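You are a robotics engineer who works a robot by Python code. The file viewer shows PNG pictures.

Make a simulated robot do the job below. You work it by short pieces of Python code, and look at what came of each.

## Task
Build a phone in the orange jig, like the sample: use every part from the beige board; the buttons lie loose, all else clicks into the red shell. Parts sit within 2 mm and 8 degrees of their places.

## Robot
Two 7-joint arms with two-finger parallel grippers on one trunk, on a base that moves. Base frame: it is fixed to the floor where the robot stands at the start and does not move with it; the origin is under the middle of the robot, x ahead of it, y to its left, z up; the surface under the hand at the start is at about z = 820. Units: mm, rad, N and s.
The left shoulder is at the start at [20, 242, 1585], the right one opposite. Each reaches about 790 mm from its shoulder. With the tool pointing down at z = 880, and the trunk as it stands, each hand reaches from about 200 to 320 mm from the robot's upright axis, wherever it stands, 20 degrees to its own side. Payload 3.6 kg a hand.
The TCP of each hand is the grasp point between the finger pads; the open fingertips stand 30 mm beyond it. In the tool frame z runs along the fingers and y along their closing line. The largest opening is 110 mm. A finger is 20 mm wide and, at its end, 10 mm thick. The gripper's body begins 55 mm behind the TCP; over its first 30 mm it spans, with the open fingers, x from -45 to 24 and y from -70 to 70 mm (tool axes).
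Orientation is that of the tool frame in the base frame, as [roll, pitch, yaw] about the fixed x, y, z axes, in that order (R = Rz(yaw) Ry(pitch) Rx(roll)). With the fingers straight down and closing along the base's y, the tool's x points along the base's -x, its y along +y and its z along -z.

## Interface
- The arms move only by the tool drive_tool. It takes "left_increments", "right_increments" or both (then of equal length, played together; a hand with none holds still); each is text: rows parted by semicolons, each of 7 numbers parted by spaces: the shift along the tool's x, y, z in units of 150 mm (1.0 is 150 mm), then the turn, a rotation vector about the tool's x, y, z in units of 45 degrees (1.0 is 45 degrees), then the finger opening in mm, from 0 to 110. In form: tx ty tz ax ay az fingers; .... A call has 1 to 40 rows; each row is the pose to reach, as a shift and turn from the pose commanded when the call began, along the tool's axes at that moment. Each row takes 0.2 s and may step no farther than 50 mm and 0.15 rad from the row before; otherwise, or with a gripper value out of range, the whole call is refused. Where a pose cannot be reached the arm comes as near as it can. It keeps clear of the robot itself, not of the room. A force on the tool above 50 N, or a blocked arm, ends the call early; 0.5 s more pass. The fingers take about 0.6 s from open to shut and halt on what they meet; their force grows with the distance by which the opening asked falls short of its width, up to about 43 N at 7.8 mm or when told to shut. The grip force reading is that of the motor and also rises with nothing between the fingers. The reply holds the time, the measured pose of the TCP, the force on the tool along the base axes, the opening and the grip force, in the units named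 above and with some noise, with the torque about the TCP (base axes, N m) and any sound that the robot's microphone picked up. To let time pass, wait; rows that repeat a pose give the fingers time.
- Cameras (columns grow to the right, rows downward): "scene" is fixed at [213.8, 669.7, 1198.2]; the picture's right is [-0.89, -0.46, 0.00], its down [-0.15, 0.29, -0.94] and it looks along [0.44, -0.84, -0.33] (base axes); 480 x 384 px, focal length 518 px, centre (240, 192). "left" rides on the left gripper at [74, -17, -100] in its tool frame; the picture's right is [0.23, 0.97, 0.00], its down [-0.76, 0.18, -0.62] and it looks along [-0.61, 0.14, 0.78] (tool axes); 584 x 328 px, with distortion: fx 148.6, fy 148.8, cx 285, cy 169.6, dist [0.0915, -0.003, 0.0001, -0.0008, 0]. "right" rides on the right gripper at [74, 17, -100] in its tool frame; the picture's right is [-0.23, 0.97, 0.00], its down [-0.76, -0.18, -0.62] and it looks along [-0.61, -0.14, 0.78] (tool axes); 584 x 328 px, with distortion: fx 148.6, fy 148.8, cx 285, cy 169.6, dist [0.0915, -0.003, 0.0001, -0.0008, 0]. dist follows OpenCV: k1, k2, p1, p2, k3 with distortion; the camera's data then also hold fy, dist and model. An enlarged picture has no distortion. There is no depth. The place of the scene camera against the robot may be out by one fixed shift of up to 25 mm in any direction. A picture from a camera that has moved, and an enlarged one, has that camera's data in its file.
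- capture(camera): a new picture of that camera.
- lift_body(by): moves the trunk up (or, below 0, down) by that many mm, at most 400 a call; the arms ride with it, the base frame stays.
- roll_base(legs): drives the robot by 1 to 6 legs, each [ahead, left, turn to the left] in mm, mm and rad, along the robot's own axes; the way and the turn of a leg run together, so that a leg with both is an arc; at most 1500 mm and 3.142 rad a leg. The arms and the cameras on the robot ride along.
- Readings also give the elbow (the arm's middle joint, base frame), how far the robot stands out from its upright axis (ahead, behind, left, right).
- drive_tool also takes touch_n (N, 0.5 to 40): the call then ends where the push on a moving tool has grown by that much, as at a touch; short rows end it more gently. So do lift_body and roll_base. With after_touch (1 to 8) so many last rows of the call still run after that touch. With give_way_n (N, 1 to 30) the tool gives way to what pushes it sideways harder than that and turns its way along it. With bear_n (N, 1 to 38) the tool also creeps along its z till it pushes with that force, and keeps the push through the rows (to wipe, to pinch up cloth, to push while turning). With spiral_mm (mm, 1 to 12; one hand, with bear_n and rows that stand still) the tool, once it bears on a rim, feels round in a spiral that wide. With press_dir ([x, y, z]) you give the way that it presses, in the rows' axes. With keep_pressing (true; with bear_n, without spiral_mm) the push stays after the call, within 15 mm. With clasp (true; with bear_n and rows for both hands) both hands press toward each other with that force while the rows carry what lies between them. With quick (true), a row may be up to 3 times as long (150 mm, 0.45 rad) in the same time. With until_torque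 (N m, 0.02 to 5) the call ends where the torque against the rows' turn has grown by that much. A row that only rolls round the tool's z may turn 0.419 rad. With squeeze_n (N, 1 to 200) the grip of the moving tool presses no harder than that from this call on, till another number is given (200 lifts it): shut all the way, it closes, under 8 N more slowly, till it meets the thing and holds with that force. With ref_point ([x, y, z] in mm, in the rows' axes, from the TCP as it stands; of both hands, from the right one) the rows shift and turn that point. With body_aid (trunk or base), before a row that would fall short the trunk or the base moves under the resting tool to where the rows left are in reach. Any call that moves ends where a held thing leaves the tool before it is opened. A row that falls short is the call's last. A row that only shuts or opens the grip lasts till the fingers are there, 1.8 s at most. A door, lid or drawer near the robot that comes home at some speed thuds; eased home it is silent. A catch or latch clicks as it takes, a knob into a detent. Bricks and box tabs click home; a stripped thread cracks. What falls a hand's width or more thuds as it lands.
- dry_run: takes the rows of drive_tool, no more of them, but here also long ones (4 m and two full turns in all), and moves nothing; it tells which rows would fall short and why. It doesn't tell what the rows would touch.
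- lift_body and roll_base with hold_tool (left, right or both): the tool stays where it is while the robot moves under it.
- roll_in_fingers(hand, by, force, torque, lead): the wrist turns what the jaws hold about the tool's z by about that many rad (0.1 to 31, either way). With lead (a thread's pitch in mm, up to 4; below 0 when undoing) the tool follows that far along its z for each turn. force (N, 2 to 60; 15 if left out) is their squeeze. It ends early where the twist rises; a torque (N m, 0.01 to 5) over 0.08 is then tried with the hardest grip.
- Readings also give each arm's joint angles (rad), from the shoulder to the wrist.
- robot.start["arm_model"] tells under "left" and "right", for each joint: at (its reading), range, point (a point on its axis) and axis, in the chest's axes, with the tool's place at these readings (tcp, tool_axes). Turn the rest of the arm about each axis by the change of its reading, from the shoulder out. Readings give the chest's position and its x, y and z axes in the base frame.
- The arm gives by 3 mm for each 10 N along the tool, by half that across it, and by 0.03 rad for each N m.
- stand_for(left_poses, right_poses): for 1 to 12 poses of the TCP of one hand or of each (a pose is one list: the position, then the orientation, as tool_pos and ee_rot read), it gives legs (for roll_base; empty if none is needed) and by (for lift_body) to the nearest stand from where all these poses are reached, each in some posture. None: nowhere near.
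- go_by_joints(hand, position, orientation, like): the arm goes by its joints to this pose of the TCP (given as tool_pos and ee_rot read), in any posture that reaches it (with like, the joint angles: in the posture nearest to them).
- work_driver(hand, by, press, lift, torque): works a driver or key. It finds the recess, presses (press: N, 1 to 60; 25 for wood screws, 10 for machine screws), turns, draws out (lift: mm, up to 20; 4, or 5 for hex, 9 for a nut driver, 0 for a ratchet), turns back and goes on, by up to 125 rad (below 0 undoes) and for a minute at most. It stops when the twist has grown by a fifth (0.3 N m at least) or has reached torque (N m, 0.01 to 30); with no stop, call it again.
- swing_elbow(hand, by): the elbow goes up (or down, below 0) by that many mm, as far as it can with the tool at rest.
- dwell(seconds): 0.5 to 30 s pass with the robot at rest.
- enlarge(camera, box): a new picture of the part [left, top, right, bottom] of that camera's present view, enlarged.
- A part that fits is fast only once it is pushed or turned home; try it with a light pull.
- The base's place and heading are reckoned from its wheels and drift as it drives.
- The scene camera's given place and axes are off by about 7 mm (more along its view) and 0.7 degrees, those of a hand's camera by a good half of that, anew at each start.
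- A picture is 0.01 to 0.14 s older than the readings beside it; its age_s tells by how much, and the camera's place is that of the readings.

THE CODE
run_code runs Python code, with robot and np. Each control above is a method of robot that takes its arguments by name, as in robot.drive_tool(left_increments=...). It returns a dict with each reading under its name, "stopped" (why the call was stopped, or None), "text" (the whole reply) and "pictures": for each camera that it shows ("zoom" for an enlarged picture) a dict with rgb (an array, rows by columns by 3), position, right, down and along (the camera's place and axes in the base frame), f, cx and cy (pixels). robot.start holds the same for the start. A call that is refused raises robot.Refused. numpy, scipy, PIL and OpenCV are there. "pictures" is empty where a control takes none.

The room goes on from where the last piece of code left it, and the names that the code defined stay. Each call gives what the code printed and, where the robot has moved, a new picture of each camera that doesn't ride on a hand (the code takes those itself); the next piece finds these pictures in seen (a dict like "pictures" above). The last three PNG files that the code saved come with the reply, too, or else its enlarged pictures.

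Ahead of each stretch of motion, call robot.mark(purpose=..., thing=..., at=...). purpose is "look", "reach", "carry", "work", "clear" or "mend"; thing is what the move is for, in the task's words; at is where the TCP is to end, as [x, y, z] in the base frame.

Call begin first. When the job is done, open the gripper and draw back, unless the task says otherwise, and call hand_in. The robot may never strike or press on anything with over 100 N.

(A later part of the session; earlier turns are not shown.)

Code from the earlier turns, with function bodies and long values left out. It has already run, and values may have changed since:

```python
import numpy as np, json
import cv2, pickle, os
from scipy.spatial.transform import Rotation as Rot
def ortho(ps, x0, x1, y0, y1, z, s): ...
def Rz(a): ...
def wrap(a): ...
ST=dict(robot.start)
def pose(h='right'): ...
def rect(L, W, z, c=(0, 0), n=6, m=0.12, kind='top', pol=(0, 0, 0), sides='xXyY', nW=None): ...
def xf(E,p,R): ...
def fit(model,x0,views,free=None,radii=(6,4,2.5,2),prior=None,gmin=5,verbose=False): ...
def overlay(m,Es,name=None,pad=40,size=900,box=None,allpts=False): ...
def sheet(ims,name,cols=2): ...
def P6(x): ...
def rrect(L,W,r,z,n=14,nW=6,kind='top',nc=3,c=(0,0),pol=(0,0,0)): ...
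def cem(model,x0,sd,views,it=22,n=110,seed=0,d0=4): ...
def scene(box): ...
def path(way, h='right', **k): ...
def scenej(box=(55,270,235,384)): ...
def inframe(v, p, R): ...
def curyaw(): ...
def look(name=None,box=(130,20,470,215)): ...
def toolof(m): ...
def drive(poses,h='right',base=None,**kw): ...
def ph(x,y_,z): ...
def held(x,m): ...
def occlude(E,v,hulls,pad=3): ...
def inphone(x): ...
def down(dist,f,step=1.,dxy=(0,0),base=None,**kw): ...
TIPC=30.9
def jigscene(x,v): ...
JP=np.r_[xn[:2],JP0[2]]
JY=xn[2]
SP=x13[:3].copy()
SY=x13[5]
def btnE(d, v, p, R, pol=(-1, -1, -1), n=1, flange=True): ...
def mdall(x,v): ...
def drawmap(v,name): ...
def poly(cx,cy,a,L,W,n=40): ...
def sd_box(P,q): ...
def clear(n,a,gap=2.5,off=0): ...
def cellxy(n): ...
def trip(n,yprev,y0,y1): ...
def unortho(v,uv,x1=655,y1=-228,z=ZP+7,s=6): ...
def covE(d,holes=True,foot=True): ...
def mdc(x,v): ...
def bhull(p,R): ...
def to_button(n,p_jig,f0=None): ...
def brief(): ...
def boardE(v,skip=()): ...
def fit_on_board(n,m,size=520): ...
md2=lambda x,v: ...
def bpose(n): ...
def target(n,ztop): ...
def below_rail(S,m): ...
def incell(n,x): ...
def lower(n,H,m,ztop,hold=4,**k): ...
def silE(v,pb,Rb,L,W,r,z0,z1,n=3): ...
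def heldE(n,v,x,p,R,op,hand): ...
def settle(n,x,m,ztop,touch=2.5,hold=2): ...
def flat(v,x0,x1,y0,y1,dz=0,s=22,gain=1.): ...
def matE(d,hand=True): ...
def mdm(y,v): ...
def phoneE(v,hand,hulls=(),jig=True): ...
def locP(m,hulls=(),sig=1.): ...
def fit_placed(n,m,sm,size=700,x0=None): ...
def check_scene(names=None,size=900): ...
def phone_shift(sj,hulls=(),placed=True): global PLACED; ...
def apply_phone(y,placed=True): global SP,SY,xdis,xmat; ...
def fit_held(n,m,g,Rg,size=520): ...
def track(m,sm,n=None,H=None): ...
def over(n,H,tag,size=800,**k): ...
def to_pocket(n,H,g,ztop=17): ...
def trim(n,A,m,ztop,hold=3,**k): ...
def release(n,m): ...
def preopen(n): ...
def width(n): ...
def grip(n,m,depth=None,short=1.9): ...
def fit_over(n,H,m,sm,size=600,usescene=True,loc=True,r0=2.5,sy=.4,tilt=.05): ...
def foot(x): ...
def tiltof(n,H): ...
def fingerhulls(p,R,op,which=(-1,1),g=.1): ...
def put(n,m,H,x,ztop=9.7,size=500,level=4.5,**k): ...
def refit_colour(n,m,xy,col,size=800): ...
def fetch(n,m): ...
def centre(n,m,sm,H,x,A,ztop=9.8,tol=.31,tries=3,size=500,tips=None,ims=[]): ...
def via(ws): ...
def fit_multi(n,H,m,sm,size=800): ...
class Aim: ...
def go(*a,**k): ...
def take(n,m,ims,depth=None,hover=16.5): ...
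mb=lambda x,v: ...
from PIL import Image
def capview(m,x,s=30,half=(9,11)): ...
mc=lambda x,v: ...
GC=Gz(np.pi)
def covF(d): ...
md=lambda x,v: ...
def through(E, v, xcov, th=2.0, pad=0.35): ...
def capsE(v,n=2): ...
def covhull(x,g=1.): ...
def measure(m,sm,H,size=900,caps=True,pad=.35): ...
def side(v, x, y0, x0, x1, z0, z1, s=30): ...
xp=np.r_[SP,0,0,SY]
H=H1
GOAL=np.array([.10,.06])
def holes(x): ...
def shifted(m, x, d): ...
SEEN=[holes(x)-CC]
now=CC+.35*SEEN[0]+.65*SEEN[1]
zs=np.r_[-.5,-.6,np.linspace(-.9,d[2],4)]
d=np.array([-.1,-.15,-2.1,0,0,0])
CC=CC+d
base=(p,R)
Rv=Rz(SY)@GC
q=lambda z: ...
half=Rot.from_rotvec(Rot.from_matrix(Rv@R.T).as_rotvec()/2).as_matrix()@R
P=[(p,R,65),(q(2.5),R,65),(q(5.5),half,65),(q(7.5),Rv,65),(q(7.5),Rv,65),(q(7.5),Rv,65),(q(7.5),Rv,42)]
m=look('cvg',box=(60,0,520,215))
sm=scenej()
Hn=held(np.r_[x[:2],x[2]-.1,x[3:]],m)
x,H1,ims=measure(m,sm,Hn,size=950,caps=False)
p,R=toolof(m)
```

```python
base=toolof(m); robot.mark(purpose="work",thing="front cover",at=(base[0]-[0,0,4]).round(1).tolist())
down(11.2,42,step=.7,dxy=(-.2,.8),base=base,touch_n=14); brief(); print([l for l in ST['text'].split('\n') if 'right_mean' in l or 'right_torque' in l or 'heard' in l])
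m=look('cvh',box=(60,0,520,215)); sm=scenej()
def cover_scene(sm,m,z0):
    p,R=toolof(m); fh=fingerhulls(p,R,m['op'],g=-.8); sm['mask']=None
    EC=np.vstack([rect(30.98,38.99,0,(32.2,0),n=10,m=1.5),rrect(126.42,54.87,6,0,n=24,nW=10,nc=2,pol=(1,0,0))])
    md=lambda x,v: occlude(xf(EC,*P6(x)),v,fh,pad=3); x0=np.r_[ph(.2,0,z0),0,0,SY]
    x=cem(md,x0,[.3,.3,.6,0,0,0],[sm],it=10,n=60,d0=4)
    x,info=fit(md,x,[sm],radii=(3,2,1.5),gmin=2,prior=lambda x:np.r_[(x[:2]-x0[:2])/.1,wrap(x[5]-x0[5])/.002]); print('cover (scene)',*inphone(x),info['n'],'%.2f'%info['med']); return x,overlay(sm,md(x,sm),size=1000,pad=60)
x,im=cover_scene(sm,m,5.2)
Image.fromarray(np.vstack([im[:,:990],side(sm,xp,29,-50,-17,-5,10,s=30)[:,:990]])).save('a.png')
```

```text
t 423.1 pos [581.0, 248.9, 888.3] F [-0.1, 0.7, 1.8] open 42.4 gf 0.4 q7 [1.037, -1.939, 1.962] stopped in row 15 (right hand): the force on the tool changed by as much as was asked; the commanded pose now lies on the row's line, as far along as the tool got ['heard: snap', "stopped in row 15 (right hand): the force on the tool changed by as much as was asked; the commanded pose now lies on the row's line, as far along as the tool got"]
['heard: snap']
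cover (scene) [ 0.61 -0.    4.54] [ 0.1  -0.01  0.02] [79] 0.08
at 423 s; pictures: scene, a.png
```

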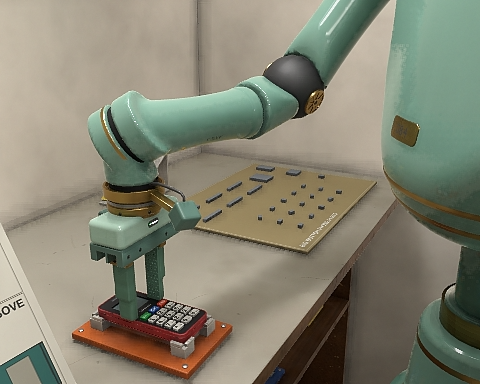

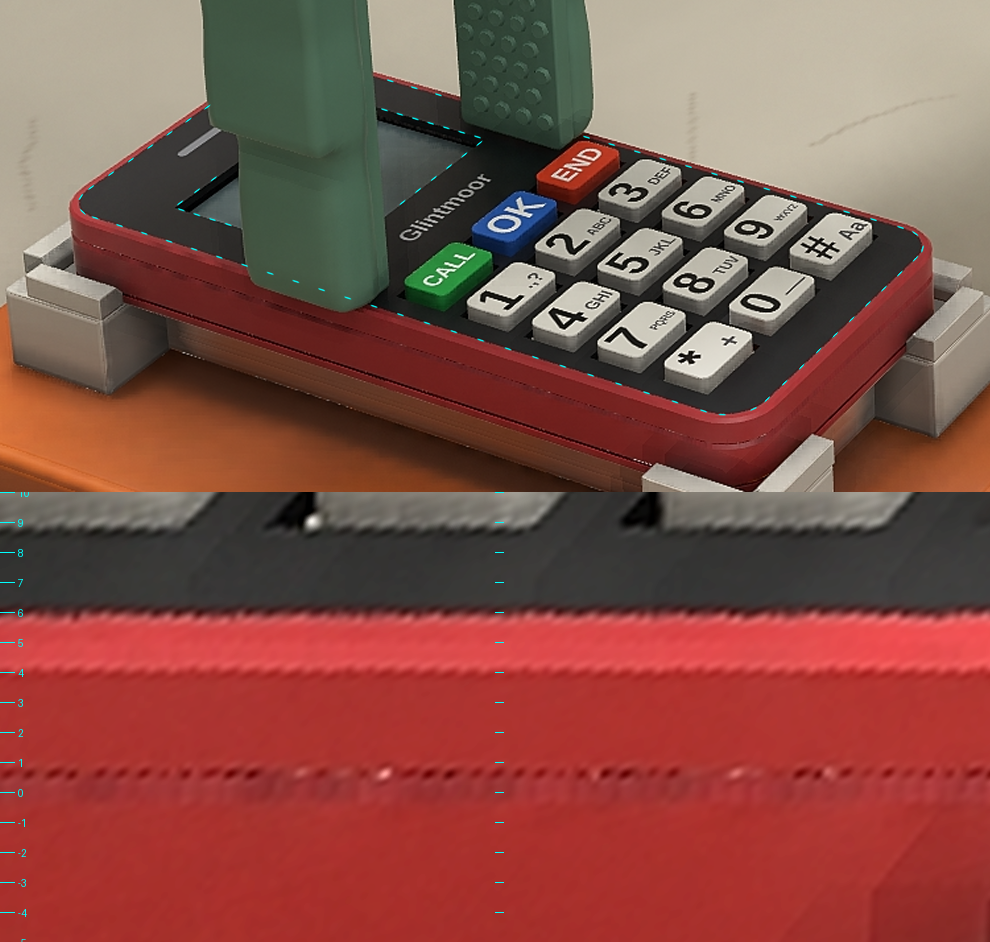

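```python
p,R=pose(); e=p+[-15,-10,105]
robot.mark(purpose="clear",thing="finished phone",at=e.round(1).tolist())
P=path([(p+[0,0,25],R,42),(e,R,80)],start=(p,R),vmax=32,round_mm=10,ramp=2.5)
go(P,curyaw(),hold=3); brief(); print([l for l in ST['text'].split('\n') if 'heard' in l])
m=look('fin',box=(130,20,470,260)); sm=scenej()
x,im=cover_scene(sm,m,4.6)
xj,i2=fit(lambda x,v: jigscene(x,v),np.r_[JP[:2],JY],[sm],radii=(3,2,1.5)); print('jig',xj-np.r_[JP[:2],JY])
z=robot.enlarge(camera='scene',box=[90,135,180,207])['pictures']['zoom']['rgb']; z=cv2.resize(z,(750,600),interpolation=cv2.INTER_CUBIC)
a=cv2.resize(sm['rgb'],None,fx=1100/sm['rgb'].shape[1],fy=1100/sm['rgb'].shape[1],interpolation=cv2.INTER_CUBIC)
c=np.zeros((max(a.shape[0],600),1850,3),np.uint8); c[:a.shape[0],:a.shape[1]]=a[:,:1100]; c[:600,1100:]=z; Image.fromarray(c).save('a.png')
w=inframe(m,*P6(x)); Image.fromarray(np.clip(ortho(w,-85,85,-50,50,0,7)*1.2,0,255).astype(np.uint8)).save('b.png')
Image.fromarray(np.vstack([side(sm,x,29,-60,0,-14,3,s=25),side(sm,x,29,0,60,-14,3,s=25)])).save('c.png')
```

```text
t 425.0 pos [564.7, 237.6, 992.8] F [-0.1, -1.2, -0.2] open 80.2 gf 0.2 q7 [1.407, -2.592, 2.407]  
[]
cover (scene) [ 0.47 -0.    4.63] [ 0.12  0.01 -0.03] [116] 0.10
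jig [-0.05  0.03 -0.  ]
at 425 s; pictures: scene, a.png, b.png, c.png
```

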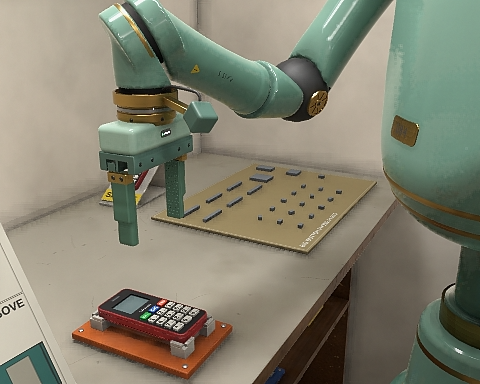

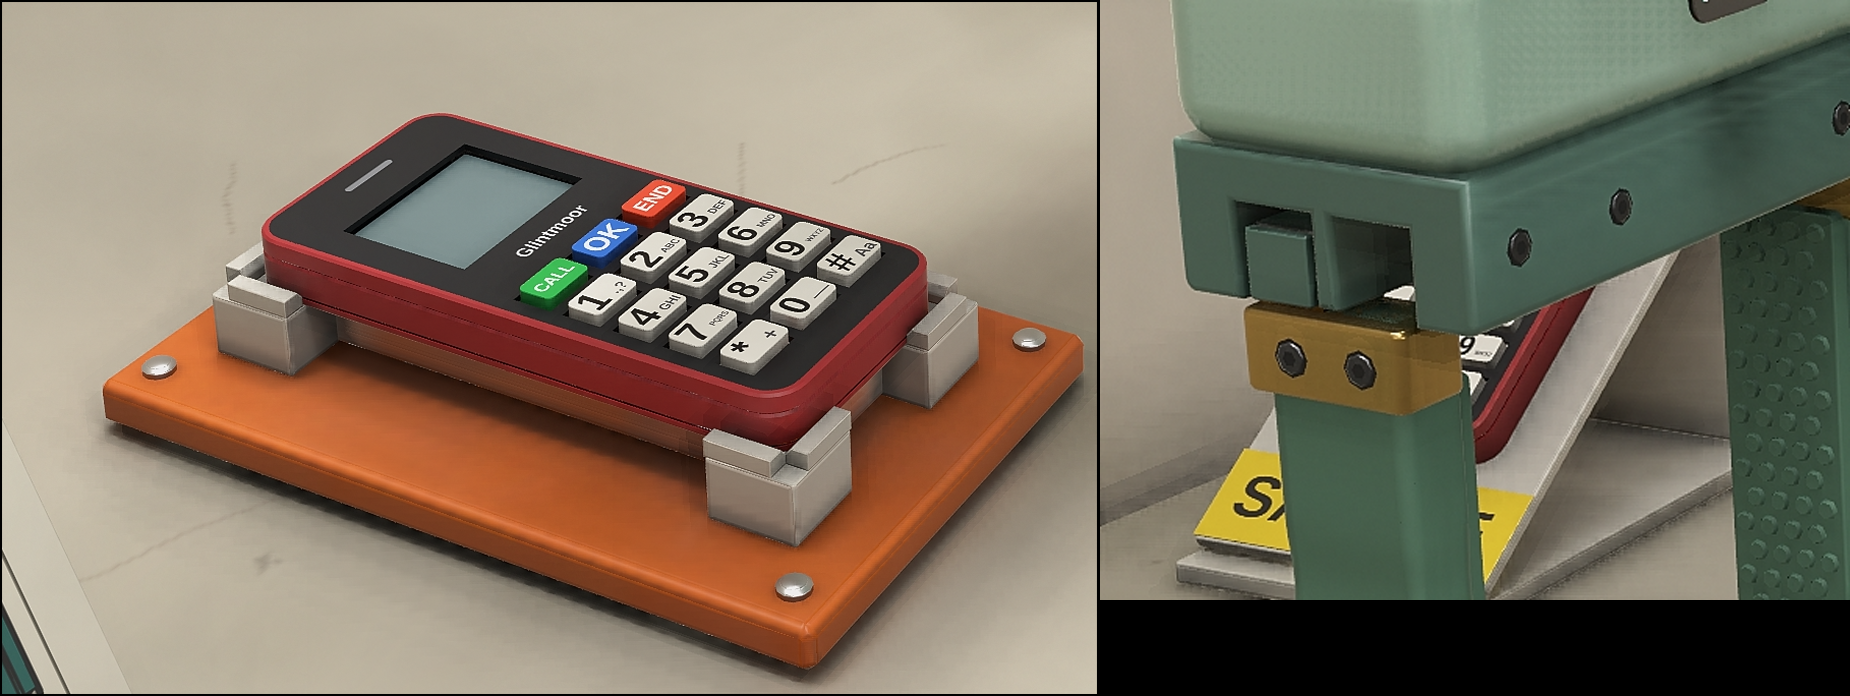

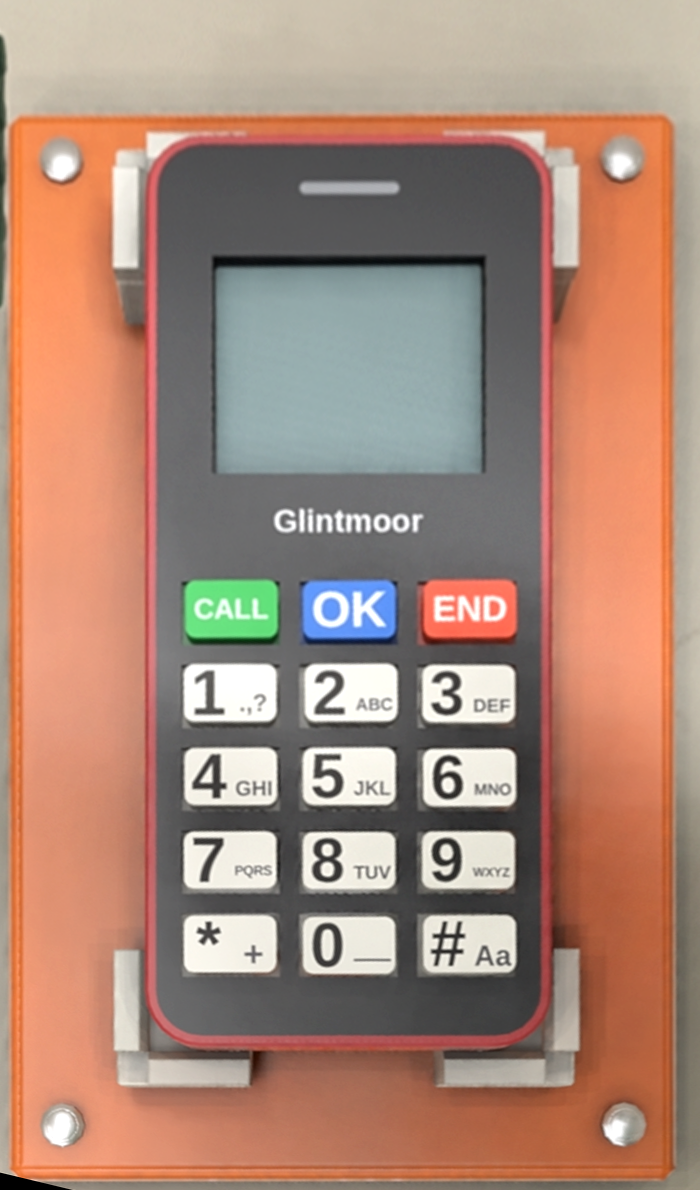

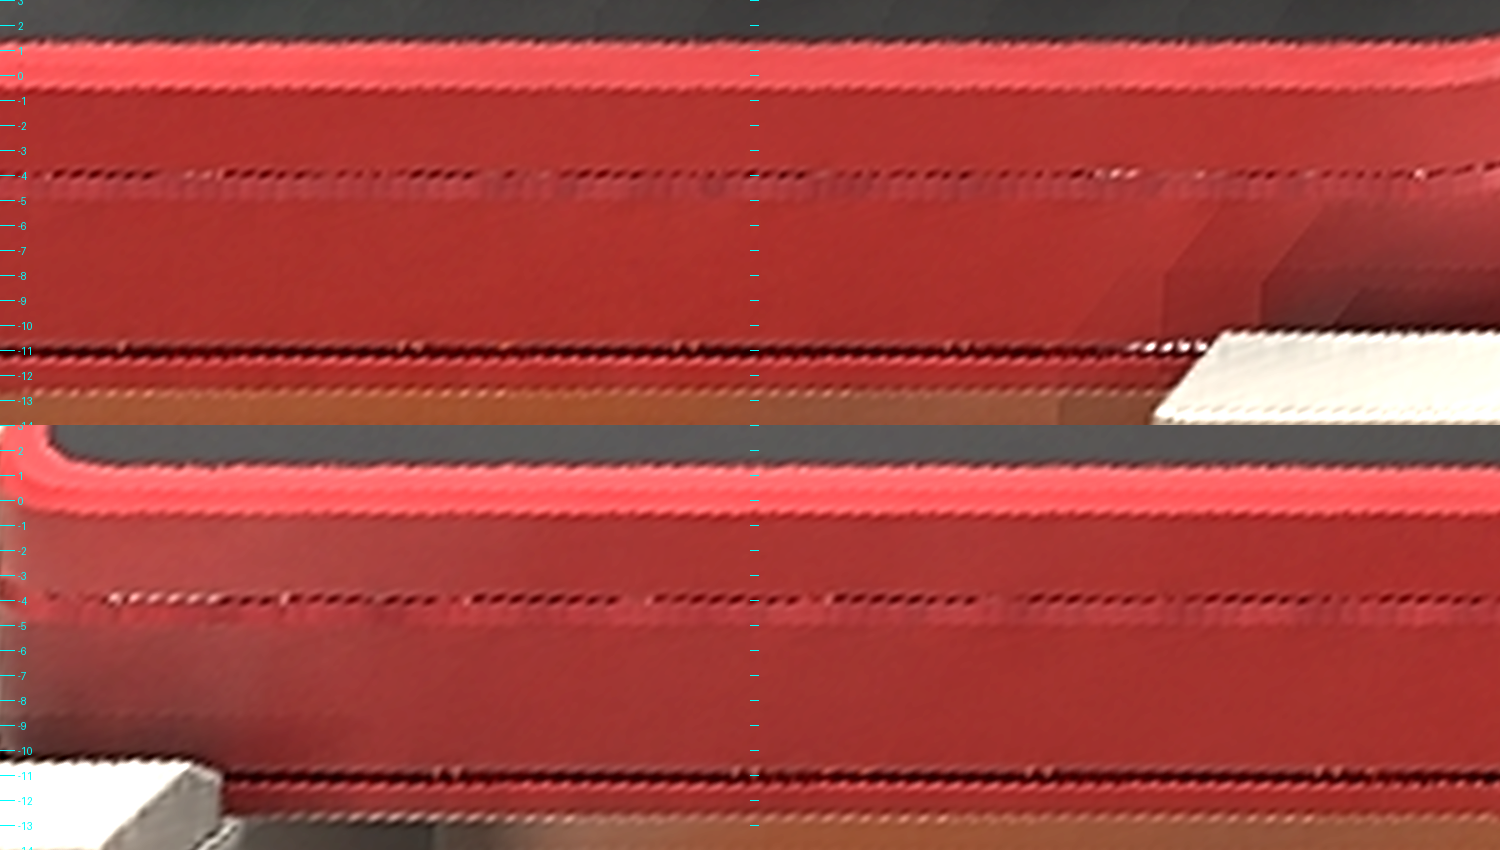

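```python
v=scene([150,150,385,260]); a=v['rgb']; s=1800/a.shape[1]; Image.fromarray(cv2.resize(a,None,fx=s,fy=s,interpolation=cv2.INTER_CUBIC)).save('a.png')
z=robot.capture(camera='right')['pictures']['right']['rgb']; Image.fromarray(cv2.resize(z,None,fx=2.5,fy=2.5,interpolation=cv2.INTER_CUBIC)).save('b.png')
```

```text
at 425 s; pictures: a.png, b.png
```

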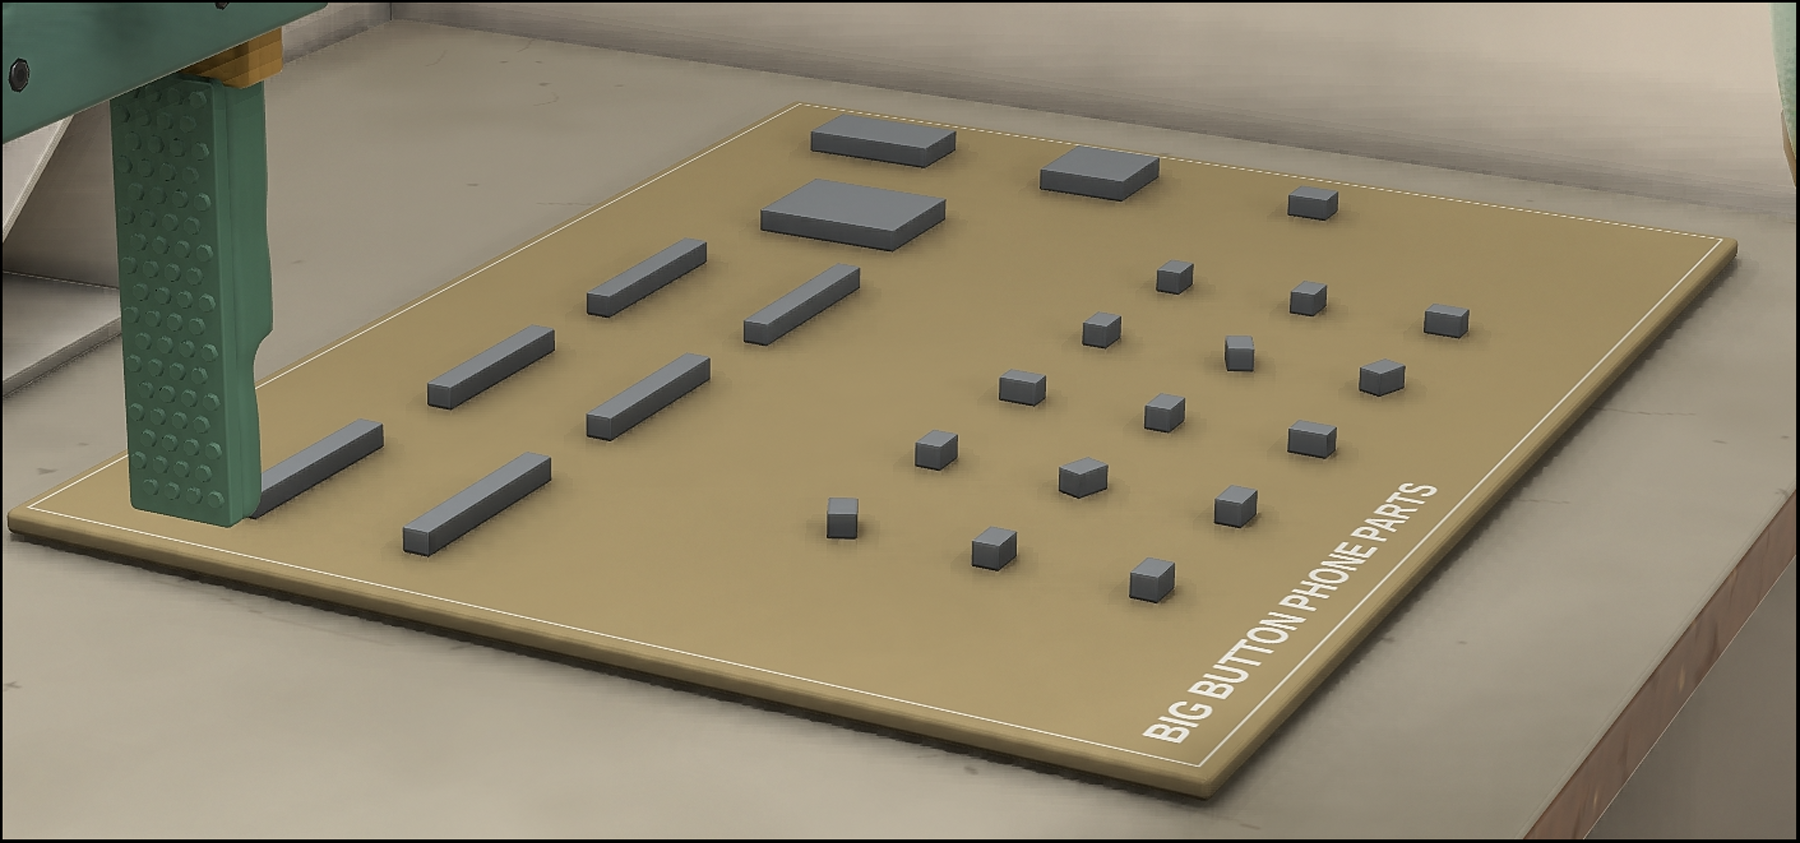

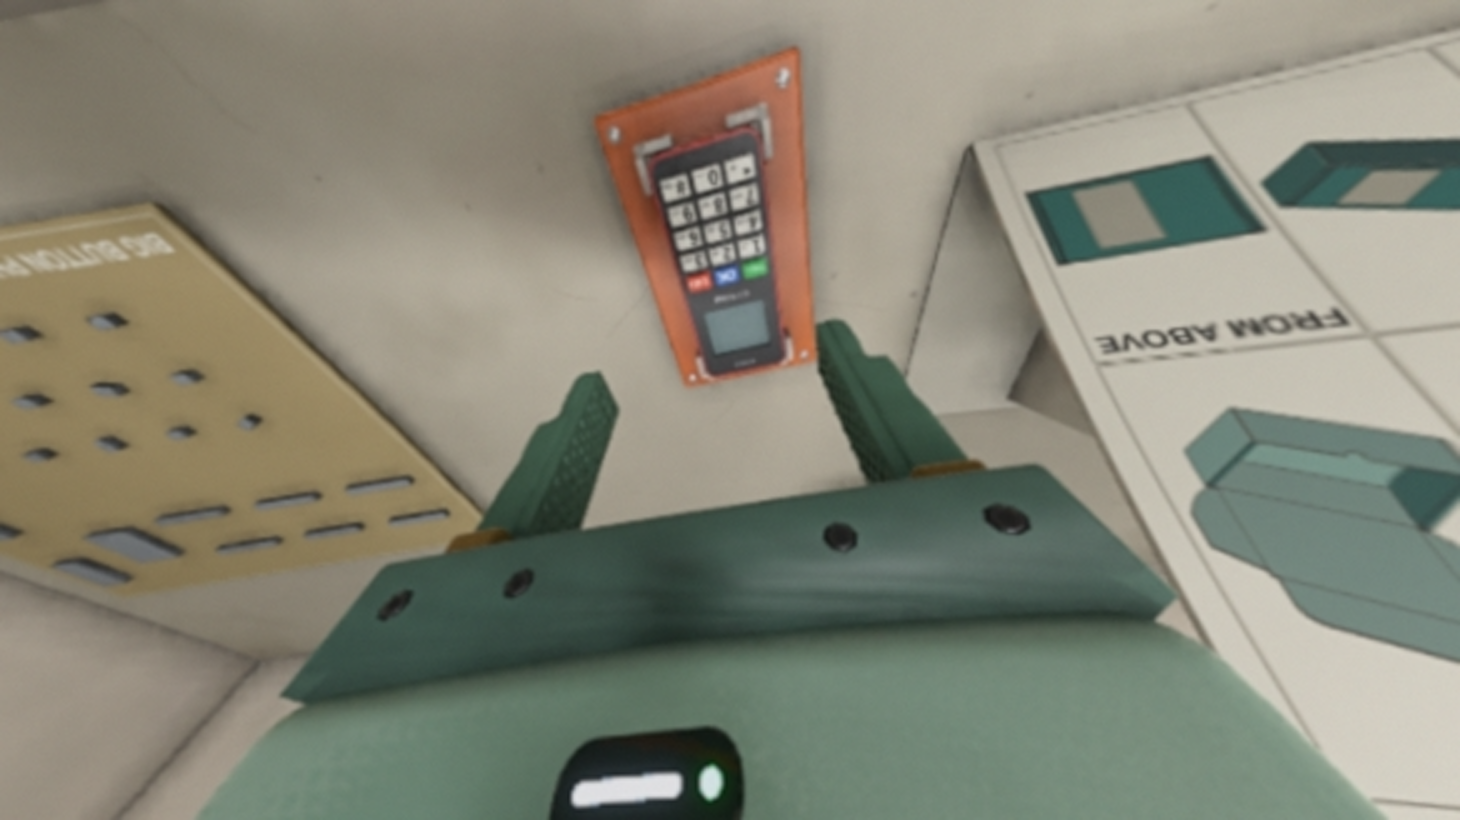

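Request:
hand_in()

```text
Handed in.
```

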